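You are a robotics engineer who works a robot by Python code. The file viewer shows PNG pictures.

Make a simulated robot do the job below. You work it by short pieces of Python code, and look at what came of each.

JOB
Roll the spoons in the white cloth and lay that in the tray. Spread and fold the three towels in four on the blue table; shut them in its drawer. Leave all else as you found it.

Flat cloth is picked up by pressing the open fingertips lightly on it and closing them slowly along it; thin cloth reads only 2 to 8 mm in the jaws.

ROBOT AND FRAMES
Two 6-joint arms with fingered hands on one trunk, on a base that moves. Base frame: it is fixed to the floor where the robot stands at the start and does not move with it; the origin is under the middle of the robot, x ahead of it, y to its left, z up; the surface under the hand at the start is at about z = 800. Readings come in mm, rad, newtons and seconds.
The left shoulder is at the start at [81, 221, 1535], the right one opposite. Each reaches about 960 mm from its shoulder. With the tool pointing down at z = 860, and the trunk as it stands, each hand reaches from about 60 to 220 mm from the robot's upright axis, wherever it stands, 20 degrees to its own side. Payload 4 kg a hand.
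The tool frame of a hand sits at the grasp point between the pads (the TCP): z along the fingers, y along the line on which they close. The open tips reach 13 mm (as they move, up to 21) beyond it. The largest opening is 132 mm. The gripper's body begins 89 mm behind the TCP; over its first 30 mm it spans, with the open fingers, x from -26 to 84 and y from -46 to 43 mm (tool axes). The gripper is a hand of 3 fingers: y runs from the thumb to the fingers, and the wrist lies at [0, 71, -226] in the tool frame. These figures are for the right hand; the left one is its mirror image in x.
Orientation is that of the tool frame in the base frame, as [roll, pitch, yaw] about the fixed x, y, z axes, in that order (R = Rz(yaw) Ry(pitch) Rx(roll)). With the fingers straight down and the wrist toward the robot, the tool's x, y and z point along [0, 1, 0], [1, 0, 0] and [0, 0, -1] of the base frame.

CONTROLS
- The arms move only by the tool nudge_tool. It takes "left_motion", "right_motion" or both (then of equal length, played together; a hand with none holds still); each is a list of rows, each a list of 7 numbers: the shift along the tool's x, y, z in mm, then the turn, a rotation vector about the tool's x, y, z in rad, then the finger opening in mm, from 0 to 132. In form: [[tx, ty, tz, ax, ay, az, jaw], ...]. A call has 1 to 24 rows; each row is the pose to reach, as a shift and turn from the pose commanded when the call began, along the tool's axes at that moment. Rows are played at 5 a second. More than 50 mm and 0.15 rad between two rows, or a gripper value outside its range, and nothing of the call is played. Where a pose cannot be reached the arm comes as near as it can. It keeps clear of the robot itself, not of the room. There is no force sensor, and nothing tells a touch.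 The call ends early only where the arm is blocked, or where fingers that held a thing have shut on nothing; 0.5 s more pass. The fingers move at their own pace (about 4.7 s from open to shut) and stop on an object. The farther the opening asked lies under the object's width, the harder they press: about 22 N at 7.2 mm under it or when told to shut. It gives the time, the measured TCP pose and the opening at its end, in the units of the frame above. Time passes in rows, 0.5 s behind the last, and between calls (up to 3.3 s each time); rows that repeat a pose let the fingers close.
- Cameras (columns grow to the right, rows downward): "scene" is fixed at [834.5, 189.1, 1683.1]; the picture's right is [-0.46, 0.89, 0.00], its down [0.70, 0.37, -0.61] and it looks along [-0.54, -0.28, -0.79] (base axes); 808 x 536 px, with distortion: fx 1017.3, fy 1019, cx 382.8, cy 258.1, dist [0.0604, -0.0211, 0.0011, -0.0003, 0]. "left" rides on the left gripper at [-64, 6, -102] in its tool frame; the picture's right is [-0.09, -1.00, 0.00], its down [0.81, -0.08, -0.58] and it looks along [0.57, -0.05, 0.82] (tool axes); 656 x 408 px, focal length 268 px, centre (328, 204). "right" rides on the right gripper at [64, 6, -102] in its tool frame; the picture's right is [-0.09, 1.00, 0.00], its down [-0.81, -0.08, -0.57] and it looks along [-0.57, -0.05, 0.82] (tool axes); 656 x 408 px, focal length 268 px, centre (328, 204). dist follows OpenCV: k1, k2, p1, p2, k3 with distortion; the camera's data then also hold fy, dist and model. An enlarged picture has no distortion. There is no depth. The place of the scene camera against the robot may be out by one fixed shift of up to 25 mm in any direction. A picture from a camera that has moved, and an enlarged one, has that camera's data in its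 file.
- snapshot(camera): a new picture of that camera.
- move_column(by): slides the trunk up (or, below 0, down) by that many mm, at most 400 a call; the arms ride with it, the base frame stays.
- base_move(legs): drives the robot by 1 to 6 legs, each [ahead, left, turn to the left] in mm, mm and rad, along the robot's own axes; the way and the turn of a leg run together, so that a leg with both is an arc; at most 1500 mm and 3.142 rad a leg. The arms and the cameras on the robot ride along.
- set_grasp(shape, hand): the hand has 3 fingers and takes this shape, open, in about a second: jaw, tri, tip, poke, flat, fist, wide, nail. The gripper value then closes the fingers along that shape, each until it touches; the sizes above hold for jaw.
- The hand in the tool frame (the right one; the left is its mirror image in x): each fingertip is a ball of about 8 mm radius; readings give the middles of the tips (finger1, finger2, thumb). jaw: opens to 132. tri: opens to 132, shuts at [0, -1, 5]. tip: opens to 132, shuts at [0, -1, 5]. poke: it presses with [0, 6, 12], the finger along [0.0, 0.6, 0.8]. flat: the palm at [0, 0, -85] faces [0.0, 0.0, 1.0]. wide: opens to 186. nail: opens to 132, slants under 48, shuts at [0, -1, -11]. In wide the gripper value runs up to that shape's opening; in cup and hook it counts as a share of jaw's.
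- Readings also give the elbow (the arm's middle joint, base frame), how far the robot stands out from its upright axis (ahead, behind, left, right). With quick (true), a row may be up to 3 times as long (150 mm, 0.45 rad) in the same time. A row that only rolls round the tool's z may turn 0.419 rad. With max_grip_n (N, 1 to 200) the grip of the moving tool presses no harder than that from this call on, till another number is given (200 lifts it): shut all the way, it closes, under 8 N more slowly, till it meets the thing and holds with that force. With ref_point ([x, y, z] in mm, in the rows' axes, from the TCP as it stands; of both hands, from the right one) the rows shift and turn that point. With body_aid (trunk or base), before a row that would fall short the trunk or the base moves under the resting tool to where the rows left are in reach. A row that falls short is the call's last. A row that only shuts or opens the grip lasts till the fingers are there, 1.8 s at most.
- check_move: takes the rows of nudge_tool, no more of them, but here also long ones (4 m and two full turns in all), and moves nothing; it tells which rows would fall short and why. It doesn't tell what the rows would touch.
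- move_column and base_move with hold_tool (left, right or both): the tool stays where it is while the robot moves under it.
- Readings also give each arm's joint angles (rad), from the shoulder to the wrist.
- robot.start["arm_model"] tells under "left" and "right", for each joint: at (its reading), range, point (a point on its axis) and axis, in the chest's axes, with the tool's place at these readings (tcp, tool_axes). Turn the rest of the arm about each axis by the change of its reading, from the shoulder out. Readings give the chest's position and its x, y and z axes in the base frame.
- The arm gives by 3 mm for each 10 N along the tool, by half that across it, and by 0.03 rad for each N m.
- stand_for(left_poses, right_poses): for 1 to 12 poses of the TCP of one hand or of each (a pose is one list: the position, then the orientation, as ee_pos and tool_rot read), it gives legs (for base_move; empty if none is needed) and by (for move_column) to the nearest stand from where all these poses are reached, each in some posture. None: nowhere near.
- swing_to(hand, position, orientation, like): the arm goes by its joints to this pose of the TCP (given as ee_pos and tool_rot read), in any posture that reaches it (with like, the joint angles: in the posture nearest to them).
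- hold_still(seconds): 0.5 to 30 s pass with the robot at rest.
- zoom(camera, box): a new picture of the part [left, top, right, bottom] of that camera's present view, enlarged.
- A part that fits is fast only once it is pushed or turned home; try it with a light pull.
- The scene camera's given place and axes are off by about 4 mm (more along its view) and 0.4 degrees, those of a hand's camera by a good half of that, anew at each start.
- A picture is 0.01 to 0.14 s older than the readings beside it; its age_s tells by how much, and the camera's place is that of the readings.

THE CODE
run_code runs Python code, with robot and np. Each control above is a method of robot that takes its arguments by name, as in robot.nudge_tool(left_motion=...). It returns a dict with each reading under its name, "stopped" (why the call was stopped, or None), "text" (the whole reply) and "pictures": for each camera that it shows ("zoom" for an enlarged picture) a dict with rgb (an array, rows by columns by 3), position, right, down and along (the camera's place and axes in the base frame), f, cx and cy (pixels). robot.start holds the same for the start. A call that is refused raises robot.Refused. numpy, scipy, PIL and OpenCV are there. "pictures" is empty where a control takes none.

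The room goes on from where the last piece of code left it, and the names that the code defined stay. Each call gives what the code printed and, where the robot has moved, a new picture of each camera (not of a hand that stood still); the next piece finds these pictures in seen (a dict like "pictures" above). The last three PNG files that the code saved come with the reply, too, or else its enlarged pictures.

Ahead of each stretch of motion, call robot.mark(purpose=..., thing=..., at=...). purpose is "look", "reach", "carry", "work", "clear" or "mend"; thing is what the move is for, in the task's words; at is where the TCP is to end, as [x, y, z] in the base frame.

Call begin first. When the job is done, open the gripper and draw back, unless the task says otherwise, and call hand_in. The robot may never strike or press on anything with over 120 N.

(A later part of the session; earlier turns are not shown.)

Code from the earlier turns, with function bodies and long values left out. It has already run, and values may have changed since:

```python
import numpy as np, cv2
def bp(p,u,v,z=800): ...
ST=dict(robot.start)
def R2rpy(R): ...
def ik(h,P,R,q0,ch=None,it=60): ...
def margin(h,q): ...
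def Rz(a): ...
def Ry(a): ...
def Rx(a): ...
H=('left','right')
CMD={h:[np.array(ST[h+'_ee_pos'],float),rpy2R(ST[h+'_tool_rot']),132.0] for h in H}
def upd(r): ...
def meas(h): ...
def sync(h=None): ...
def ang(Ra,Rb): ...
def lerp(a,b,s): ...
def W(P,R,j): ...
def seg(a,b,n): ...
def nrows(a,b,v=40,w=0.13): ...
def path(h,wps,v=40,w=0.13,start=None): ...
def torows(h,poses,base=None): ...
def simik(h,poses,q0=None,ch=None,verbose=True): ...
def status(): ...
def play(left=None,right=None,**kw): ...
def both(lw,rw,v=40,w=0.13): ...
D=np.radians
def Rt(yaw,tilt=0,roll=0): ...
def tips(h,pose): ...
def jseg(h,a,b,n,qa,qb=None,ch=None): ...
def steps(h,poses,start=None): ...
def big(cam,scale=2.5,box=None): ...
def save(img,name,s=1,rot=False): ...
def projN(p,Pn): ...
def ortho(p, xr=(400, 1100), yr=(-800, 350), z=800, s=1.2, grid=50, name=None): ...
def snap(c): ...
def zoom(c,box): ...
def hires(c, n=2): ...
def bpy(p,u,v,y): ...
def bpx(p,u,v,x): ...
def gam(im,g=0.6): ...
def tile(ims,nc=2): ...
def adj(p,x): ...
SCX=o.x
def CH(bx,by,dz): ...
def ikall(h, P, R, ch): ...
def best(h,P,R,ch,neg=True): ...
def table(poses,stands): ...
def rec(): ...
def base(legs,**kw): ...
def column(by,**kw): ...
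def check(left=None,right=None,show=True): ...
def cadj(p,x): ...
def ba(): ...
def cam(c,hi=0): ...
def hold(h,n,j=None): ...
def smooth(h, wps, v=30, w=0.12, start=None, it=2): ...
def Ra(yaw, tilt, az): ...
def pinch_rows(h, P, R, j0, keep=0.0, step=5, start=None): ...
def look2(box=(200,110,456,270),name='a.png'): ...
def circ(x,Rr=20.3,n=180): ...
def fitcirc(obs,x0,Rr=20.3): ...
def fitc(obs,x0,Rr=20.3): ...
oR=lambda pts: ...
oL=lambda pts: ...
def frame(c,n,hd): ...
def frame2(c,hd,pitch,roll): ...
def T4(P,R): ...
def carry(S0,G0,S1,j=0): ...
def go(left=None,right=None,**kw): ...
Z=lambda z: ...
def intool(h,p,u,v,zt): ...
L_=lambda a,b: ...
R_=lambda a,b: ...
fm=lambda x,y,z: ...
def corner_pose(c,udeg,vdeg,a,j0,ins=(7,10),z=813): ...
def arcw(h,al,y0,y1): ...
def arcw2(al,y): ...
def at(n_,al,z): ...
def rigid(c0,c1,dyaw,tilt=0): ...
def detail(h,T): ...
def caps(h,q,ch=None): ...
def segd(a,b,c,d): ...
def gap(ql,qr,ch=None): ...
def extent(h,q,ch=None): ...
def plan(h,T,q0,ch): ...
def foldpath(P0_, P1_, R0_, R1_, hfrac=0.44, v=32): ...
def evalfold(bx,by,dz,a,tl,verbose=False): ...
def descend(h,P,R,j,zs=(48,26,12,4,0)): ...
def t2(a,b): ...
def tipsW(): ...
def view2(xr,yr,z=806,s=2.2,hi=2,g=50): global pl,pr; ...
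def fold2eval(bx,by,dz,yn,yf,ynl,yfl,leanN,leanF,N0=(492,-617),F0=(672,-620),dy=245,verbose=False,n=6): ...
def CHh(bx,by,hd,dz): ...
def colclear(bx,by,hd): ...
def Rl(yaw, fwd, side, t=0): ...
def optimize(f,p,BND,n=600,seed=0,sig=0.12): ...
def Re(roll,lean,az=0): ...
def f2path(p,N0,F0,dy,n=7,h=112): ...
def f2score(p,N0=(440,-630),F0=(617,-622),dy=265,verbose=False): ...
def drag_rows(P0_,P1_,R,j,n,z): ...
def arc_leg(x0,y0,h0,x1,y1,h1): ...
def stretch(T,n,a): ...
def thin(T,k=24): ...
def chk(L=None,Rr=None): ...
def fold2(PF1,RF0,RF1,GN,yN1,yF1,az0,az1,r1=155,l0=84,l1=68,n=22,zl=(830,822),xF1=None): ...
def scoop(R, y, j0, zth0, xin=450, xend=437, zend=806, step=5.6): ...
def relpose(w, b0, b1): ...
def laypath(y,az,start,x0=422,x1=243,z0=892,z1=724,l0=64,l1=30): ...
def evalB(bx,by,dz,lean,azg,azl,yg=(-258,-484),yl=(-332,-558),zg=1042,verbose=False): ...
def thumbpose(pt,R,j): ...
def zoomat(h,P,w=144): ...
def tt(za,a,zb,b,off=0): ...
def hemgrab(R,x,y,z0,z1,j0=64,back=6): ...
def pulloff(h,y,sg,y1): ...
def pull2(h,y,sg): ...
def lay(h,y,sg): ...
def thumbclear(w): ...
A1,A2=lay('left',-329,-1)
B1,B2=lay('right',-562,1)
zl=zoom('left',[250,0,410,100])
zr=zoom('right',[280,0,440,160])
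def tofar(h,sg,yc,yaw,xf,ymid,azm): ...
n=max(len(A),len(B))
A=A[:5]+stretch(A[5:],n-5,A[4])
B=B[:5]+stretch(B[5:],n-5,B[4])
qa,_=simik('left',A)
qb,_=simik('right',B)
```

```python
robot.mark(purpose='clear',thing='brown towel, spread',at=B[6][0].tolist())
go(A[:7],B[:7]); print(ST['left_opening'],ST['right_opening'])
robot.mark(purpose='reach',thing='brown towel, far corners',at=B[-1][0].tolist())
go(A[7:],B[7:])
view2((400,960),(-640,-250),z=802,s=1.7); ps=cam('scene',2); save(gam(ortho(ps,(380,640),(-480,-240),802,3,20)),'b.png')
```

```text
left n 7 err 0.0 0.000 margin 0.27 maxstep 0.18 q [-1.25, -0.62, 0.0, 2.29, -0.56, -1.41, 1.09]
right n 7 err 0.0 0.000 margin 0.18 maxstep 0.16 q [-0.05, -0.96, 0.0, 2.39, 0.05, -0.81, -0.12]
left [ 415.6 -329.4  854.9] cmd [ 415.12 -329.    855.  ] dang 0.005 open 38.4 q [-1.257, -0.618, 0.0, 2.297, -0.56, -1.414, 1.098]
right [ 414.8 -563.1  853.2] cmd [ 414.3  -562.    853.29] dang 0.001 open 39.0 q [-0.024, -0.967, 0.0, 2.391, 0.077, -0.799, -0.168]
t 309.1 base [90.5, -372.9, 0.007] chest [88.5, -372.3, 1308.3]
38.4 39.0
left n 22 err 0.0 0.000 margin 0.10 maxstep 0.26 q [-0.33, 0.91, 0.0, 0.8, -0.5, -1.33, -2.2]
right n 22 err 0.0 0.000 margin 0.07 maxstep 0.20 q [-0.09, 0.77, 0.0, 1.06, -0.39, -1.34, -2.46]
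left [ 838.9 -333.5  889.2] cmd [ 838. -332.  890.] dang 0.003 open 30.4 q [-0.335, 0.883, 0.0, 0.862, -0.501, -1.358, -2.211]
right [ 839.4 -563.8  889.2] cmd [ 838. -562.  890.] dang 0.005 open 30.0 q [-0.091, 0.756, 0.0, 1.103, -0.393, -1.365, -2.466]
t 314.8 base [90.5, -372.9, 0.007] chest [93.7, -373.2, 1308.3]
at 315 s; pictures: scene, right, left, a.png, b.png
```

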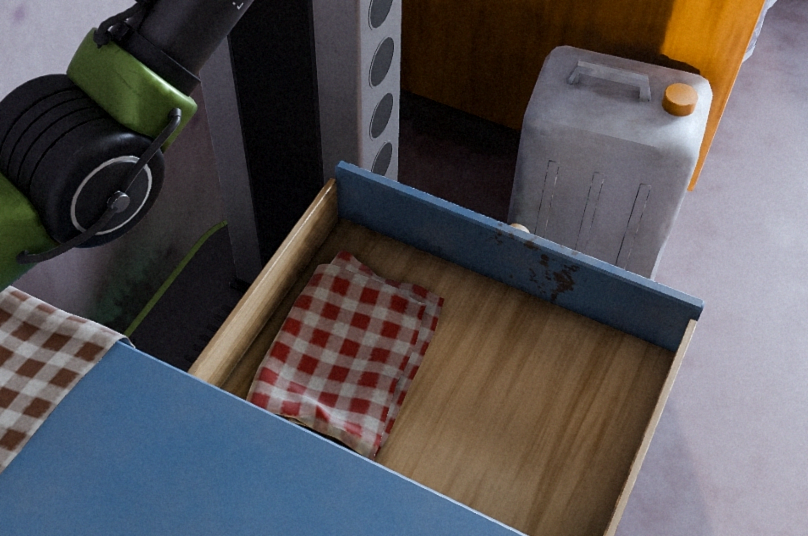

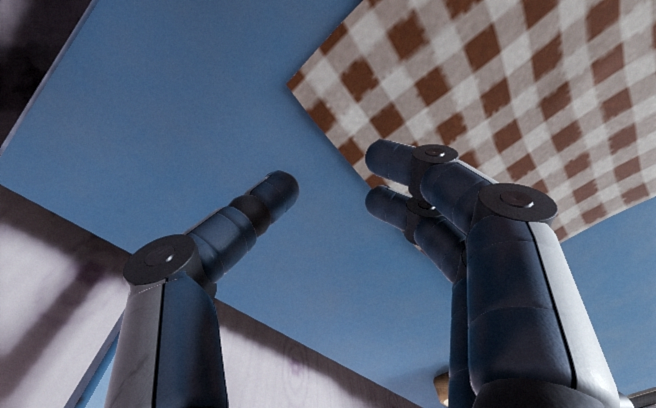

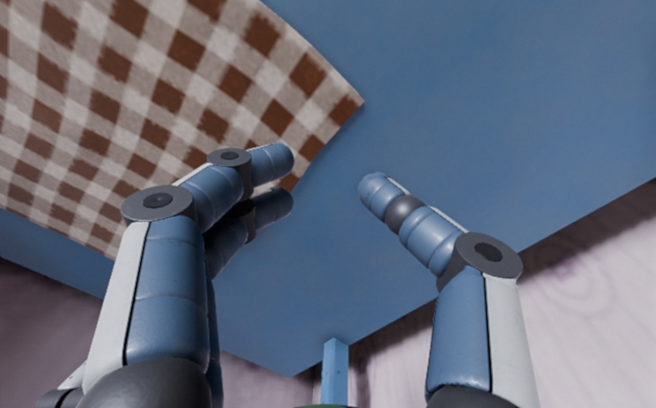

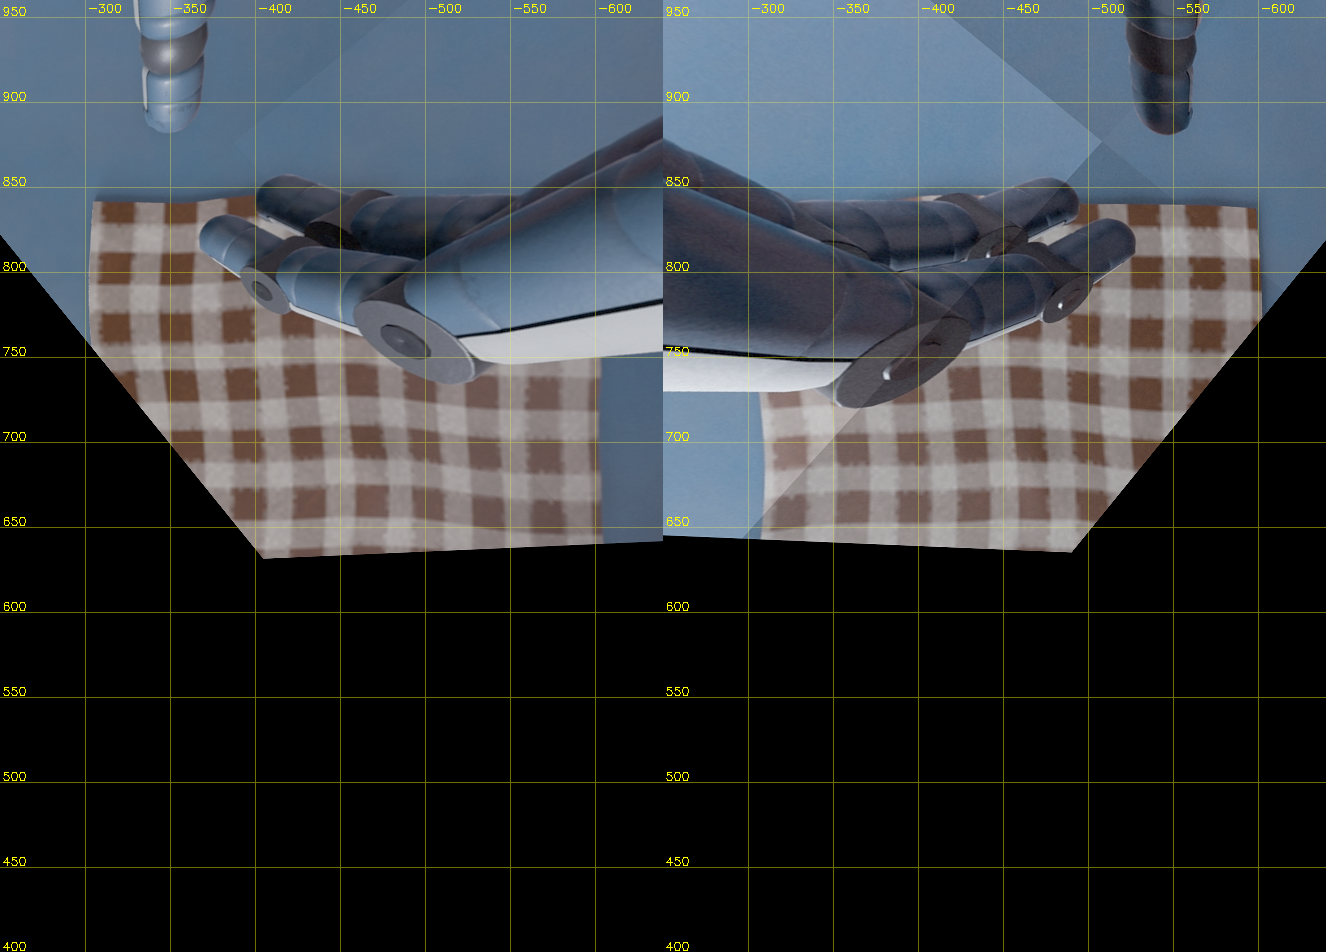

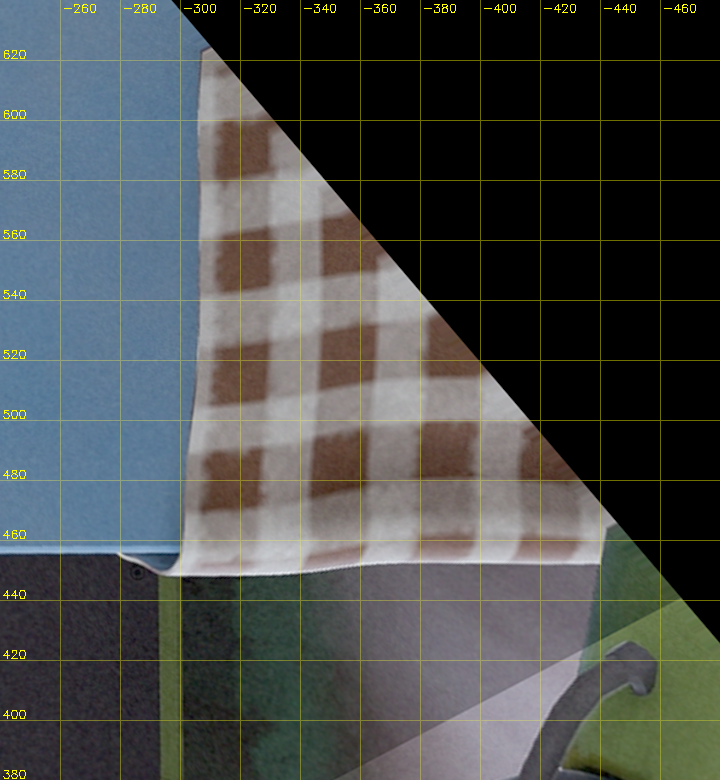

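```python
a=zoomat('left',[835,-312,802],120); b=zoomat('right',[832,-592,802],120); zs=adj(zoom('scene',[60,305,194,394]),SCX)
save(tile([gam(a['rgb']),gam(b['rgb']),gam(zs['rgb'])[:408,:656]]),'a.png')
```

```text
at 315 s; pictures: a.png
```

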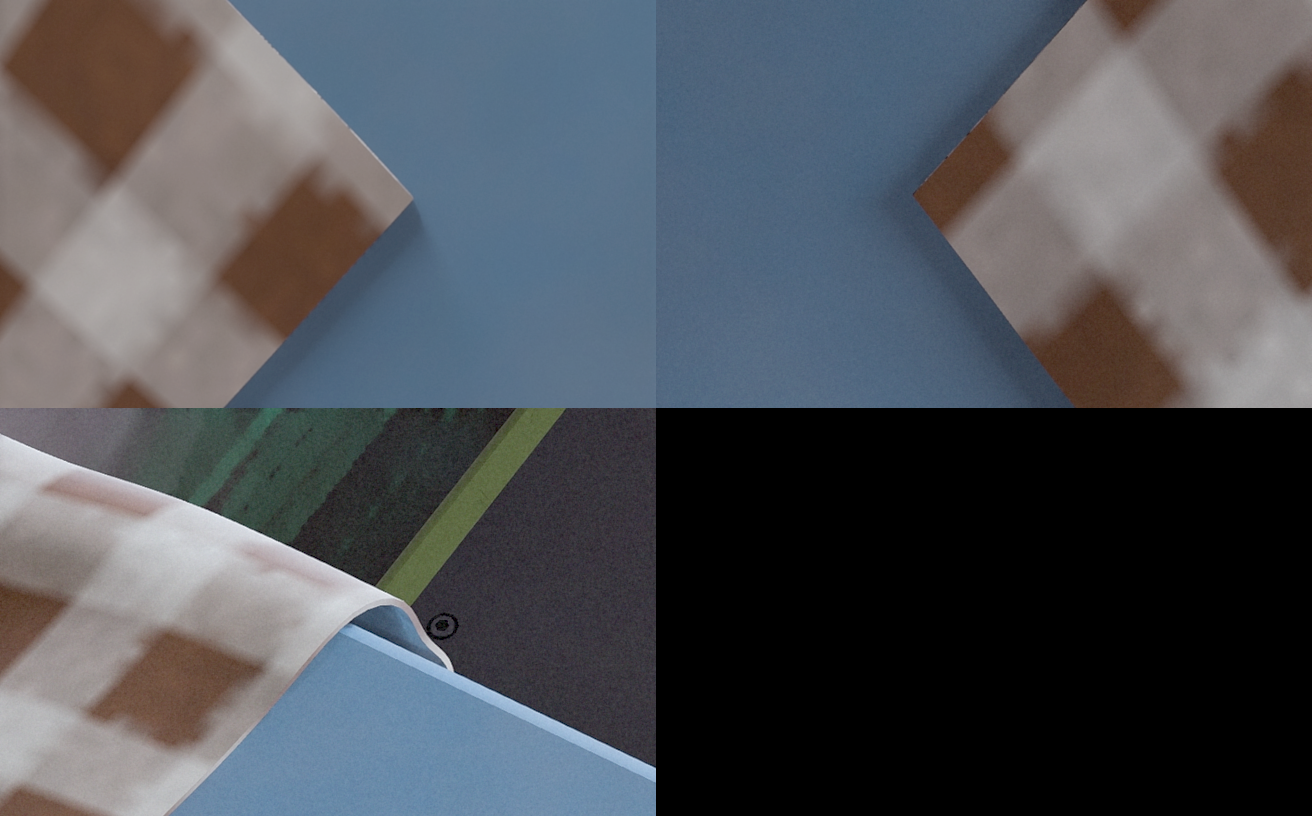

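```python
RL=Ra(-146,2,-146); RR=Ra(146,2,146)
PL=np.array([808,-335,813.0]); PR=np.array([805,-569,813.0])
robot.mark(purpose='work',thing='brown towel, spread on the table',at=(PL+[68,0,0]).tolist())
go(descend('left',PL,RL,30,zs=(52,30,14,5,0)),descend('right',PR,RR,30,zs=(52,30,14,5,0))); tipsW()
base([[68,-2,0]])
for h in H: CMD[h][2]=30
status(); tipsW()
view2((700,960),(-640,-260),z=802,s=2.2,g=20); zs=adj(zoom('scene',[60,305,194,394]),SCX); save(gam(zs['rgb']),'b.png',0.8)
```

```text
left n 5 err 0.0 0.000 margin 0.68 maxstep 0.05 q [-0.36, 0.75, 0.0, 0.88, -0.55, -1.25, -2.12]
right n 5 err 0.0 0.000 margin 0.55 maxstep 0.06 q [-0.1, 0.6, 0.0, 1.15, -0.43, -1.24, -2.41]
left [ 809.5 -335.3  815.4] cmd [ 808. -335.  813.] dang 0.008 open 30.8 q [-0.365, 0.744, 0.0, 0.895, -0.562, -1.257, -2.119]
right [ 806.3 -570.5  815.3] cmd [ 805. -569.  813.] dang 0.006 open 31.0 q [-0.093, 0.593, 0.0, 1.164, -0.429, -1.241, -2.412]
t 316.4 base [90.5, -372.9, 0.007] chest [91.6, -373.0, 1308.5]
left 30.8 [[-11.6, 22.1, 4.8], [11.8, 22.9, 5.0], [-0.8, -23.6, 4.3]] [[784.6, -338.1, 811.2], [797.0, -357.9, 811.0], [828.5, -321.5, 810.5]]
right 31.0 [[11.9, 22.9, 5.2], [-11.1, 23.3, 5.3], [0.4, -22.8, 2.9]] [[780.5, -567.4, 810.8], [793.1, -548.1, 810.8], [824.8, -583.6, 811.6]]
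base None [154.8, -372.7, 0.002]
left [ 877.5 -336.3  815.9] cmd [ 877.5 -336.3  815.9] dang 0.000 open 31.2 q [-0.365, 0.745, 0.0, 0.894, -0.564, -1.257, -2.119]
right [ 874.3 -571.   816.2] cmd [ 874.3 -571.   816.2] dang 0.000 open 30.2 q [-0.094, 0.593, 0.0, 1.164, -0.431, -1.241, -2.412]
t 318.4 base [154.8, -372.7, 0.002] chest [159.0, -373.6, 1308.4]
left 31.2 [[-11.6, 22.1, 4.8], [11.8, 22.9, 5.0], [-0.2, -25.3, 3.7]] [[852.6, -339.1, 811.6], [865.0, -358.9, 811.5], [898.3, -322.1, 811.6]]
right 30.2 [[11.9, 22.9, 5.2], [-11.1, 23.3, 5.3], [-0.1, -24.0, 4.6]] [[848.6, -567.9, 811.7], [861.2, -548.6, 811.7], [894.1, -584.3, 810.8]]
at 318 s; pictures: scene, right, left, a.png, b.png
```

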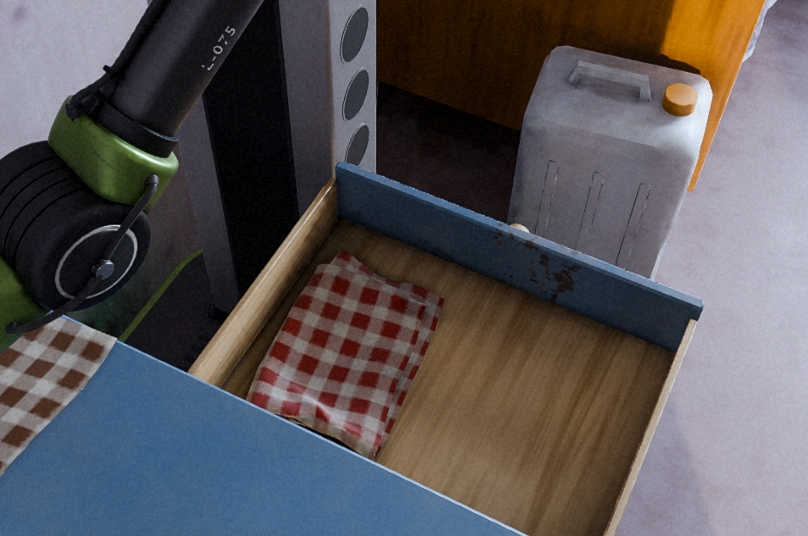

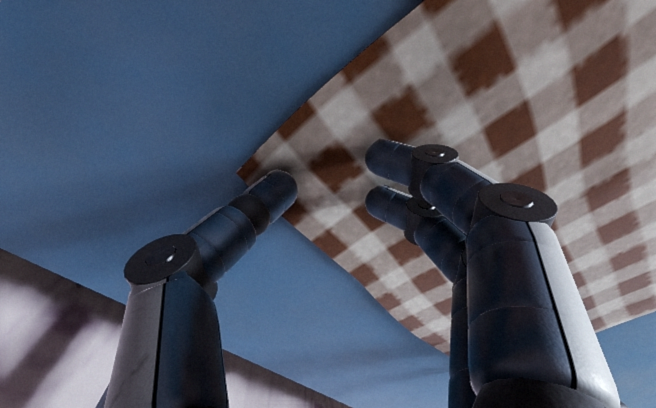

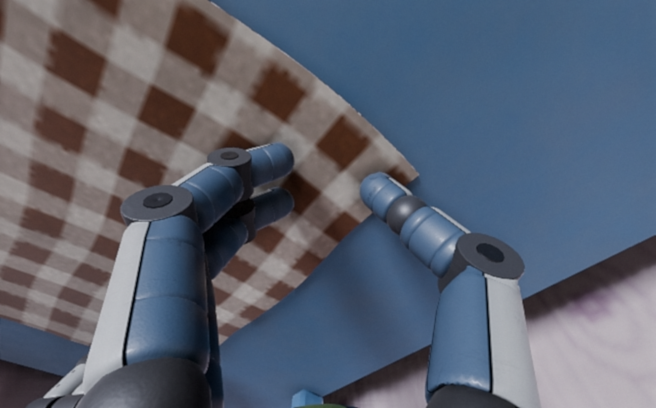

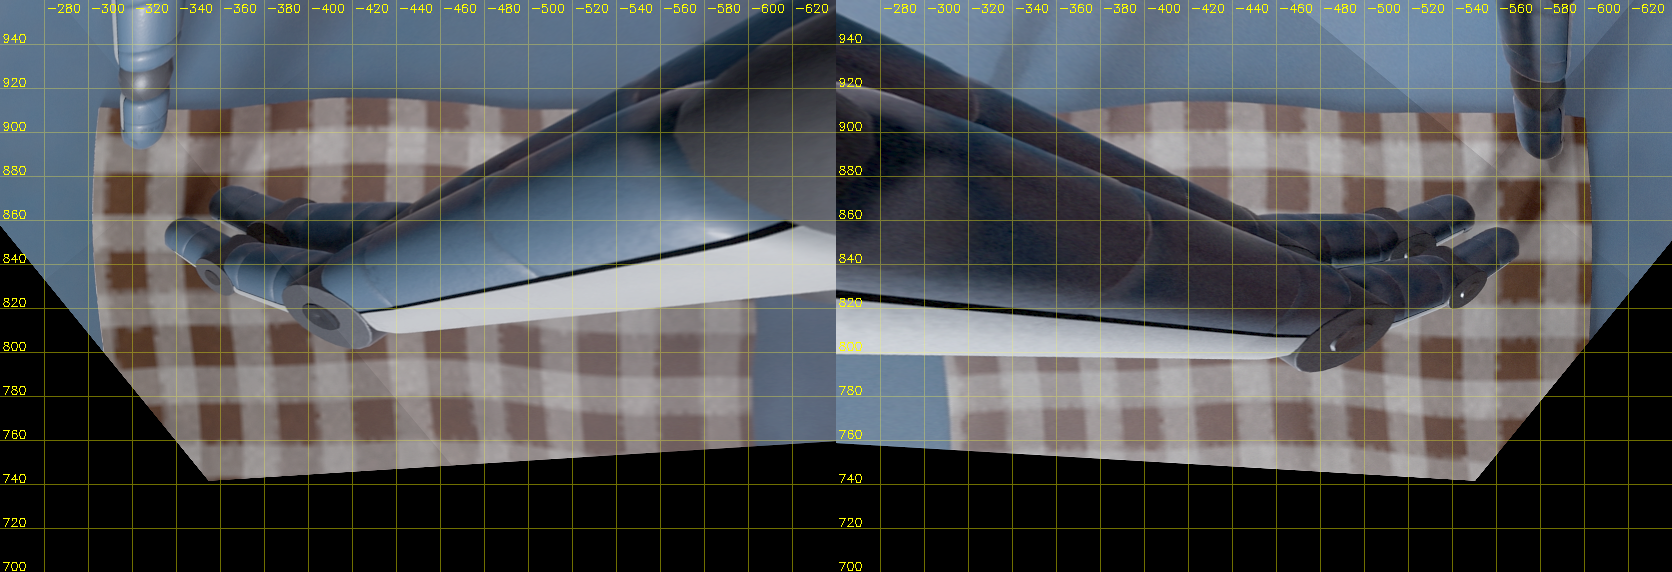

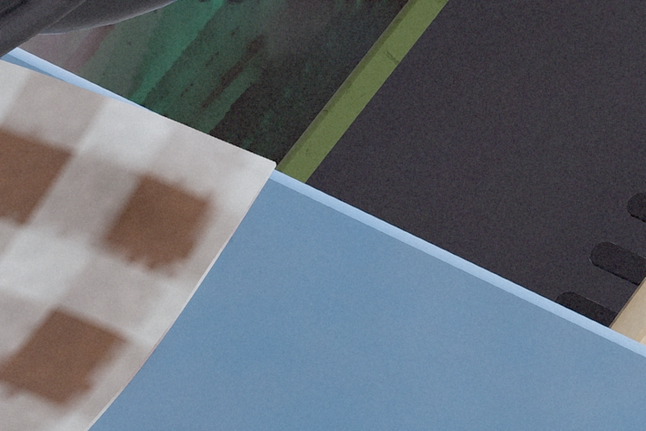

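```python
def fold1plan(FL,FR,NLy,NRy,xh,aL=34,aR=35,j0=30):
    PL,yl=corner_pose(FL,180,270,aL,j0,ins=(8,11),z=812.3); PR,yr=corner_pose(FR,180,90,aR,j0,ins=(8,11),z=812.5)
    RL=Ra(yl,4.5,yl); RR=Ra(yr,6.5,yr)
    pL=pinch_rows('left',PL,RL,j0,keep=-1,step=4); pR=pinch_rows('right',PR,RR,j0,keep=-1,step=4)
    a,b=pL[-1][0],pR[-1][0]; sh=(NLy+NRy-FL[1]-FR[1])/2
    TL=foldpath(a,[xh+27,a[1]+sh-1,824],RL,Ra(yl,7,0),hfrac=0.42,v=30); TR=foldpath(b,[xh+27,b[1]+sh+1,824],RR,Ra(yr,5,0),hfrac=0.42,v=30)
    TR=stretch(TR,len(TL),pR[-1]) if len(TR)!=len(TL) else TR
    for i,(p,q) in enumerate(zip(TL,TR)):
        s=np.sin(np.pi*(i+1)/len(TL)); p[0][1]-=3*s**0.5; q[0][1]+=3*s**0.5; p[1]=Ry(D(-5*s))@p[1]; q[1]=Ry(D(-3*s))@q[1]
    return PL,RL,PR,RR,pL,pR,TL,TR
ps=cam('scene',2); print(bp(ps,2*115,2*339,802))
PL,RL,PR,RR,pL,pR,TL,TR=fold1plan([911,-305,802],[907,-600,802],-301,-597,455); print(PL,PR,TL[-1][0],TR[-1][0],len(TL))
qa,_=simik('left',[W(PL,RL,30)]+TL); qb,_=simik('right',[W(PR,RR,30)]+TR); print(qa[0],qb[0],min(gap(a,b)[0] for a,b in zip(qa,qb)),min(extent('right',q)[0][1] for q in qb))
chk([W(PL,RL,30)]+TL,[W(PR,RR,30)]+TR)
```

```text
[ 457.18 -304.31  802.  ]
[ 883.52 -329.14  812.3 ] [ 879.75 -575.52  812.5 ] [ 482.   -334.47  824.  ] [ 482.   -562.99  824.  ] 21
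left n 22 err 0.0 0.000 margin 0.10 maxstep 0.18 q [-0.95, -0.24, 0.0, 2.23, -0.82, -1.79, -1.86]
right n 22 err 0.0 0.000 margin 0.04 maxstep 0.15 q [-0.4, -0.52, 0.0, 2.43, -0.61, -1.44, -2.18]
[-0.33  0.81  0.    0.77 -0.51 -1.22 -2.13] [-0.07  0.68  0.    1.02 -0.38 -1.24 -2.42] 17.567223258917437 -725.3799063998099
every row is in reach
at 318 s; pictures: scene, 866_zoom.png, 867_zoom.png, 868_zoom.png
```

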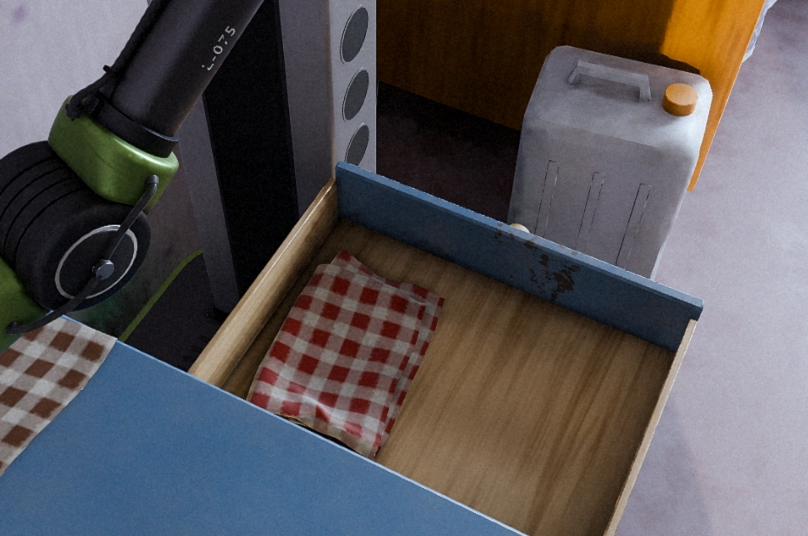

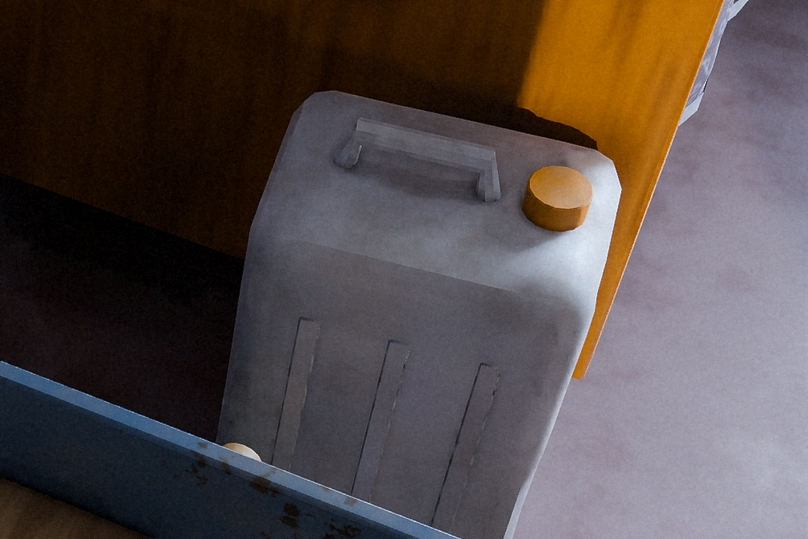

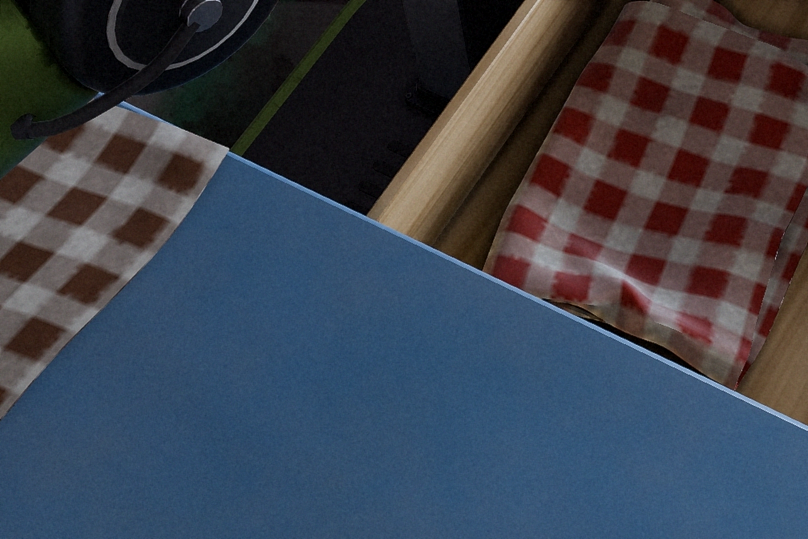

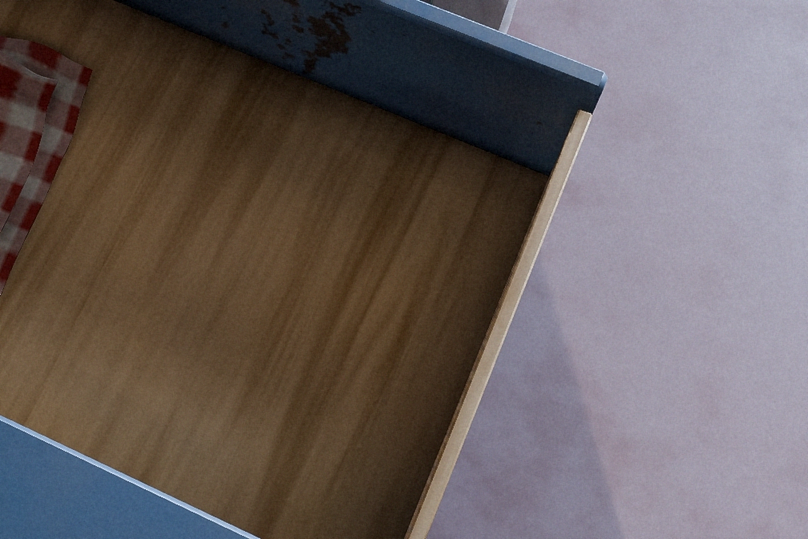

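```python
def fold1plan(FL,FR,NLy,NRy,xh,aL=34,aR=35,j0=30):
    PL,yl=corner_pose(FL,180,270,aL,j0,ins=(8,11),z=812.3); PR,yr=corner_pose(FR,180,90,aR,j0,ins=(8,11),z=812.5)
    RL=Ra(yl,4.5,yl); RR=Ra(yr,6.5,yr)
    pL=pinch_rows('left',PL,RL,j0,keep=-1,step=4); pR=pinch_rows('right',PR,RR,j0,keep=-1,step=4)
    a,b=pL[-1][0],pR[-1][0]; sh=(NLy+NRy-FL[1]-FR[1])/2
    TL=foldpath(a,[xh+27,a[1]+sh-1,824],RL,Rl(-164,7,0),hfrac=0.42,v=30); TR=foldpath(b,[xh+27,b[1]+sh+1,824],RR,Rl(166,3,-6),hfrac=0.42,v=30)
    TR=stretch(TR,len(TL),pR[-1]) if len(TR)!=len(TL) else TR
    for i,(p,q) in enumerate(zip(TL,TR)):
        s=max(0,np.sin(np.pi*(i+1)/len(TL))); p[0][1]-=3*s**0.5; q[0][1]+=3*s**0.5; p[1]=Ry(D(-4*s))@p[1]; q[1]=Ry(D(-2*s))@q[1]
    return PL,RL,PR,RR,pL,pR,TL,TR
PL,RL,PR,RR,pL,pR,TL,TR=fold1plan([911,-305,802],[907,-600,802],-303,-598,455)
qa,_=simik('left',[W(PL,RL,30)]+TL); qb,_=simik('right',[W(PR,RR,30)]+TR); wall=min(extent('right',q)[0][1] for q in qb); print(min(gap(a,b)[0] for a,b in zip(qa,qb)),wall)
chk([W(PL,RL,30)]+TL,[W(PR,RR,30)]+TR)
assert wall>-698
robot.mark(purpose='reach',thing='brown towel, far corners',at=PR.tolist())
up=lambda h,P,R:[W(CMD[h][0]+[0,0,10],CMD[h][1],30),W((CMD[h][0]+P)/2+[0,0,18],lerp(CMD[h],W(P,R,30),0.6)[1],30),W(P+[0,0,20],R,30)]
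go(up('left',PL,RL),up('right',PR,RR))
view2((840,940),(-640,-260),z=802,s=2.2,g=20)
```

```text
left n 22 err 0.0 0.000 margin 0.17 maxstep 0.18 q [-0.93, -0.3, 0.0, 2.28, -0.73, -1.58, -2.09]
right n 22 err 0.0 0.000 margin 0.01 maxstep 0.15 q [-0.14, -0.57, 0.0, 2.47, -0.18, -1.19, -2.71]
41.25908534944358 -690.5917269135203
every row is in reach
left n 3 err 0.0 0.000 margin 0.72 maxstep 0.03 q [-0.33, 0.8, 0.0, 0.84, -0.5, -1.28, -2.16]
right n 3 err 0.0 0.000 margin 0.56 maxstep 0.05 q [-0.07, 0.68, 0.0, 1.07, -0.37, -1.3, -2.44]
left [ 884.8 -329.9  831.6] cmd [ 883.52 -329.14  832.3 ] dang 0.003 open 31.0 q [-0.337, 0.782, 0.0, 0.887, -0.501, -1.293, -2.171]
right [ 880.5 -576.2  831.7] cmd [ 879.75 -575.52  832.5 ] dang 0.005 open 30.8 q [-0.068, 0.661, 0.0, 1.108, -0.374, -1.311, -2.442]
t 320.1 base [154.8, -372.7, 0.002] chest [162.0, -373.9, 1308.3]
at 320 s; pictures: scene, right, left, a.png
```

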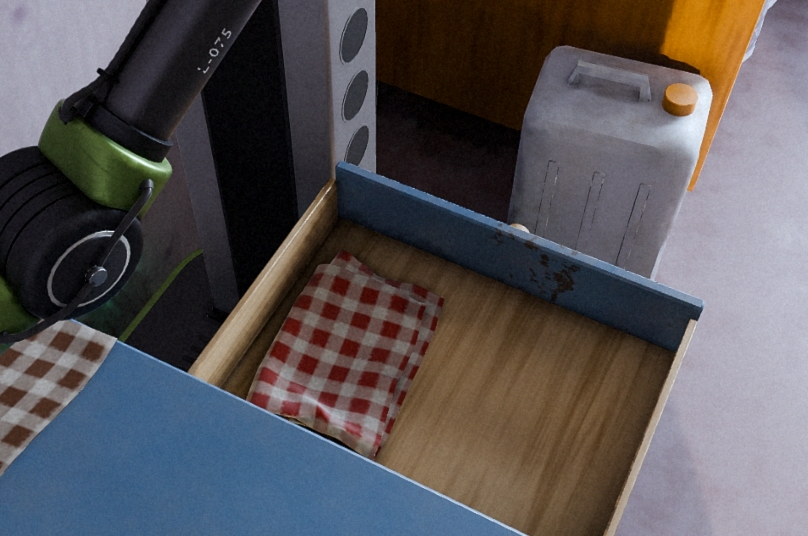

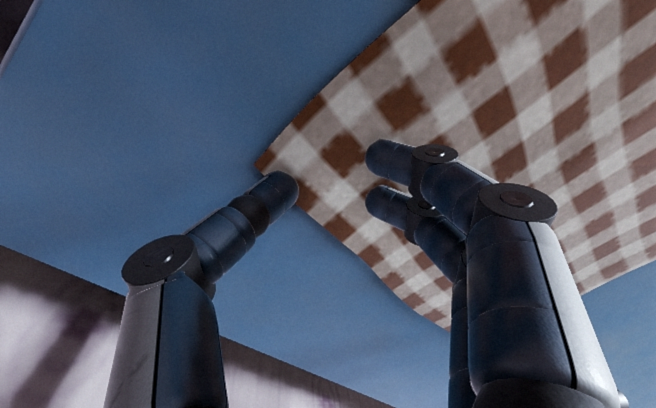

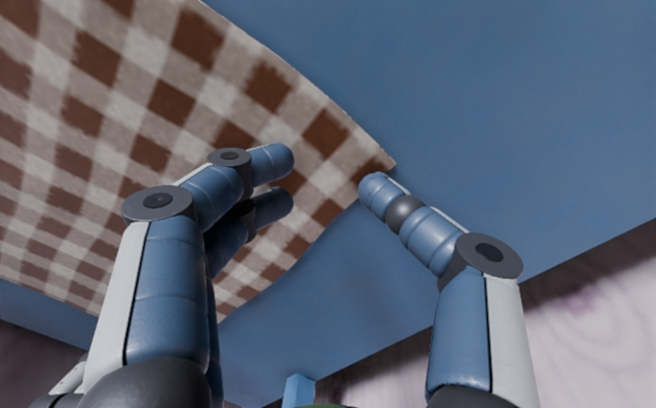

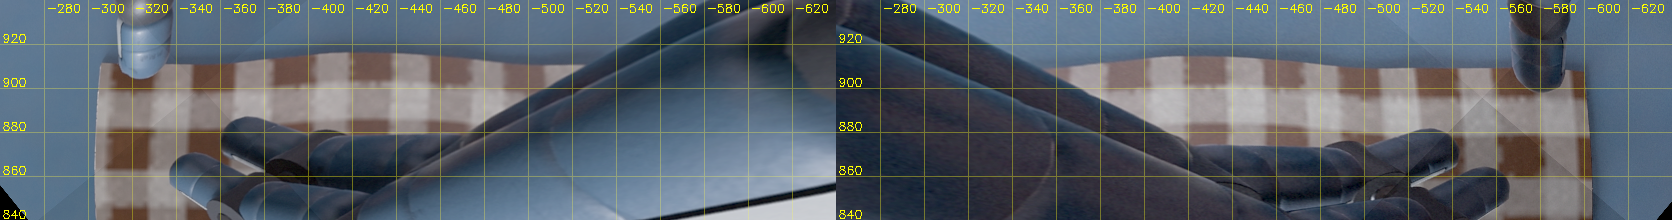

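```python
go(descend('left',PL,RL,30,zs=(10,4,0))+pL,descend('right',PR,RR,30,zs=(10,4,0))+pR,max_grip_n=20); look2(); tipsW()
```

```text
left n 11 err 0.0 0.000 margin 0.74 maxstep 0.05 q [-0.35, 0.76, 0.0, 0.87, -0.51, -1.27, -2.14]
right n 11 err 0.0 0.000 margin 0.57 maxstep 0.04 q [-0.08, 0.63, 0.0, 1.1, -0.38, -1.28, -2.42]
left [ 872.4 -338.2  812.2] cmd [ 871.91 -336.97  812.3 ] dang 0.003 open 12.2 q [-0.354, 0.752, 0.0, 0.883, -0.511, -1.274, -2.138]
right [ 870.7 -567.9  816. ] cmd [ 868.28 -567.49  812.5 ] dang 0.010 open 0.0 q [-0.084, 0.625, 0.0, 1.122, -0.386, -1.292, -2.417]
t 322.8 base [154.9, -372.7, 0.002] chest [160.6, -373.7, 1308.4]
left 12.2 [[-11.8, 10.0, 2.8], [11.8, 9.7, 3.3], [-0.3, -6.4, -0.3]] [[857.4, -334.1, 810.2], [870.7, -353.5, 809.7], [877.5, -334.4, 812.0]]
right 0.0 [[12.3, 5.9, 7.2], [-12.2, 4.6, 6.1], [-0.8, -8.5, 4.1]] [[858.2, -574.1, 809.4], [873.5, -554.9, 810.4], [877.7, -571.9, 811.0]]
at 323 s; pictures: scene, right, left, a.png
```

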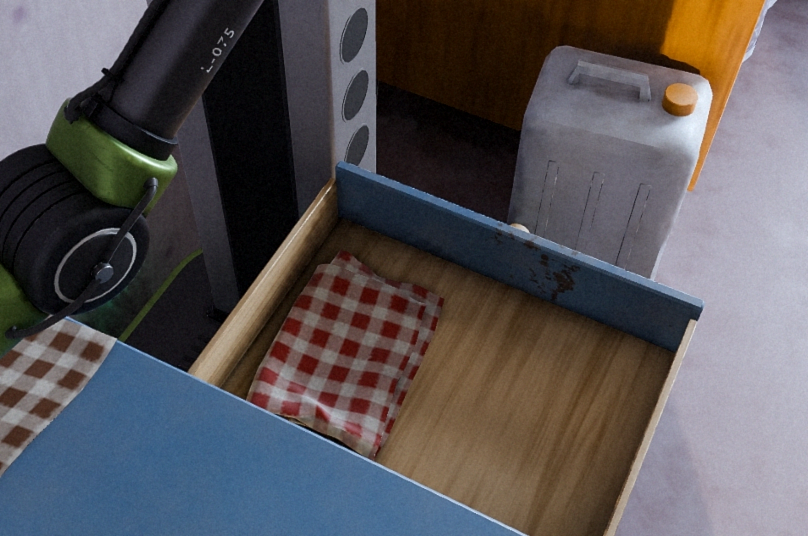

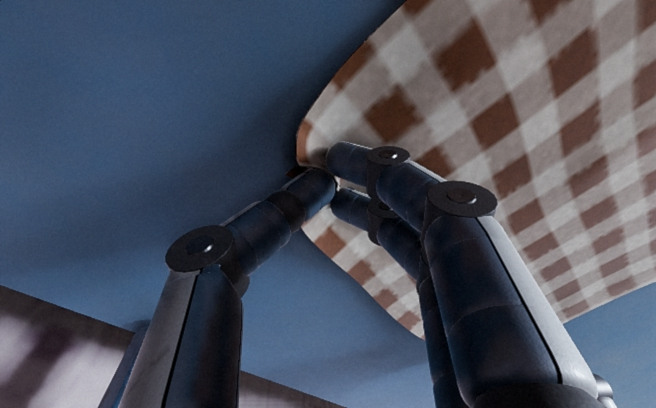

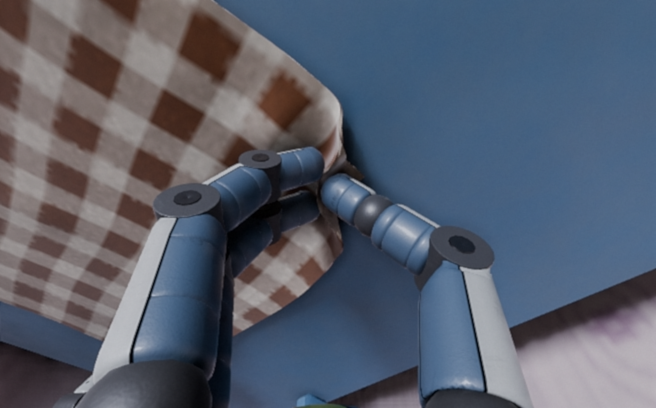

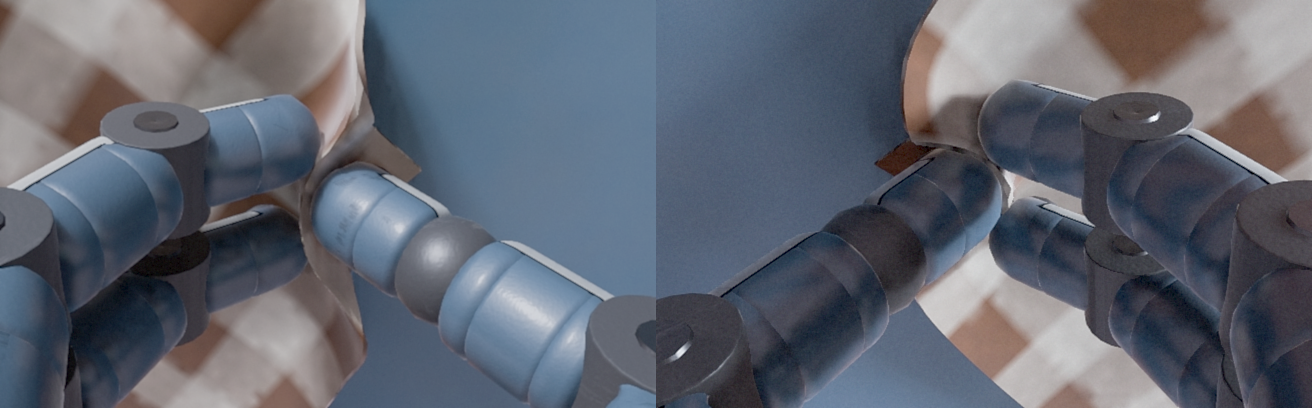

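```python
robot.mark(purpose='work',thing='brown towel, first fold',at=TR[-1][0].tolist())
go(TL[:3],TR[:3]); look2(); tipsW()
```

```text
left n 3 err 0.0 0.000 margin 0.58 maxstep 0.13 q [-0.38, 0.64, 0.0, 1.21, -0.51, -1.43, -2.23]
right n 3 err 0.0 0.000 margin 0.50 maxstep 0.11 q [-0.09, 0.54, 0.0, 1.38, -0.36, -1.43, -2.5]
left [ 843.3 -339.6  858.8] cmd [ 842.85 -338.87  859.26] dang 0.006 open 12.2 q [-0.38, 0.632, 0.0, 1.229, -0.513, -1.438, -2.234]
right [ 839.9 -565.5  858.1] cmd [ 839.49 -565.29  859.02] dang 0.006 open 0.0 q [-0.091, 0.534, 0.0, 1.4, -0.363, -1.438, -2.499]
t 324.1 base [154.9, -372.8, 0.002] chest [161.6, -374.0, 1308.3]
left 12.2 [[-11.8, 10.0, 2.8], [12.3, 9.7, 3.4], [-0.3, -6.4, -0.3]] [[828.5, -335.1, 856.2], [841.6, -355.3, 856.0], [848.5, -335.9, 858.8]]
right 0.0 [[11.8, 4.5, 6.6], [-12.3, -0.1, 3.9], [-0.4, -4.6, 3.8]] [[829.2, -572.5, 851.8], [846.5, -555.1, 854.4], [843.7, -567.5, 853.9]]
at 324 s; pictures: scene, right, left, a.png
```

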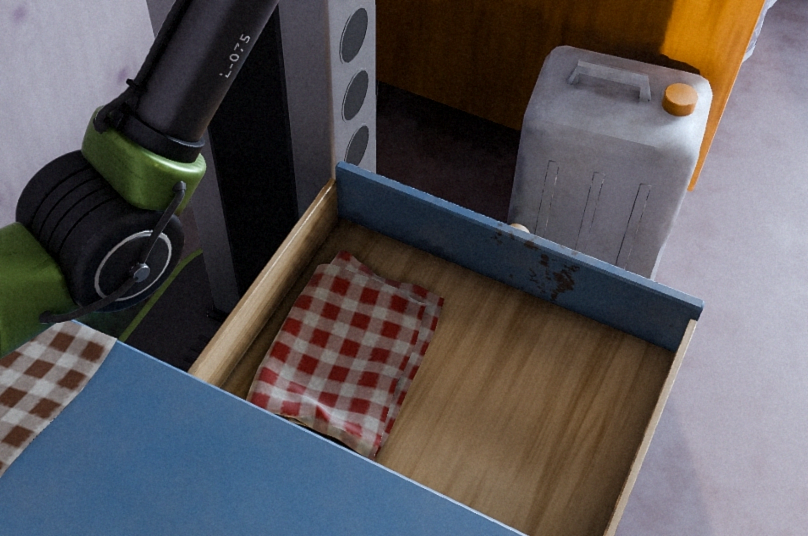

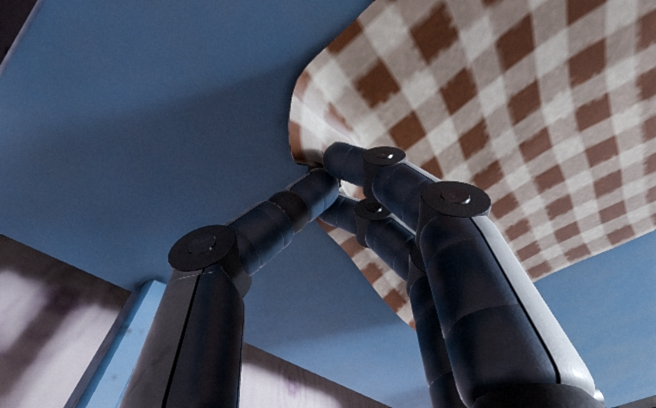

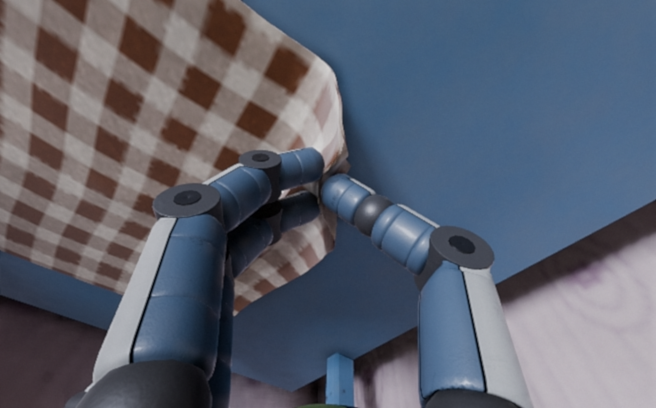

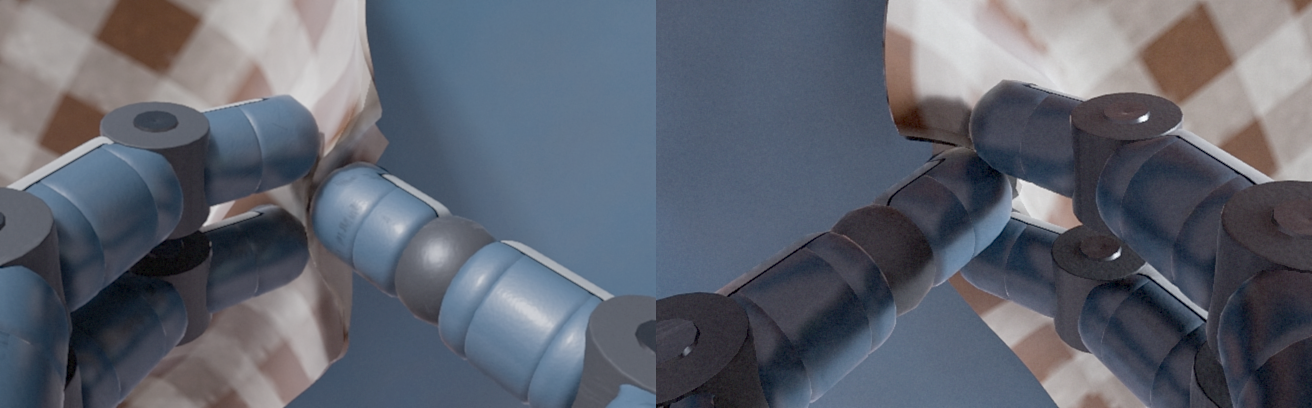

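```python
go(TL[3:],TR[3:]); tipsW(); view2((420,740),(-640,-260),z=805); look2(name='b.png')
```

```text
left n 18 err 0.0 0.000 margin 0.17 maxstep 0.13 q [-0.94, -0.31, 0.0, 2.28, -0.74, -1.58, -2.08]
right n 18 err 0.0 0.000 margin 0.00 maxstep 0.12 q [-0.14, -0.57, 0.0, 2.47, -0.19, -1.19, -2.7]
left [ 483.1 -336.2  823.6] cmd [ 482.   -335.97  824.  ] dang 0.004 open 12.2 q [-0.935, -0.302, 0.0, 2.279, -0.738, -1.583, -2.08]
right [ 482.4 -565.1  823.5] cmd [ 482.   -564.49  824.  ] dang 0.005 open 0.0 q [-0.134, -0.572, 0.0, 2.468, -0.188, -1.187, -2.702]
t 329.5 base [154.9, -372.7, 0.002] chest [157.6, -373.6, 1308.3]
left 12.2 [[-11.8, 10.0, 2.8], [12.3, 9.7, 3.4], [-0.3, -6.4, -0.3]] [[470.6, -327.7, 819.2], [477.7, -350.7, 819.5], [489.1, -334.1, 824.6]]
right 0.0 [[11.8, 4.5, 6.6], [-12.3, -0.1, 3.9], [-0.4, -4.6, 3.8]] [[475.5, -574.6, 815.5], [485.7, -552.9, 821.0], [487.2, -565.5, 819.9]]
at 329 s; pictures: scene, right, left, a.png, b.png
```

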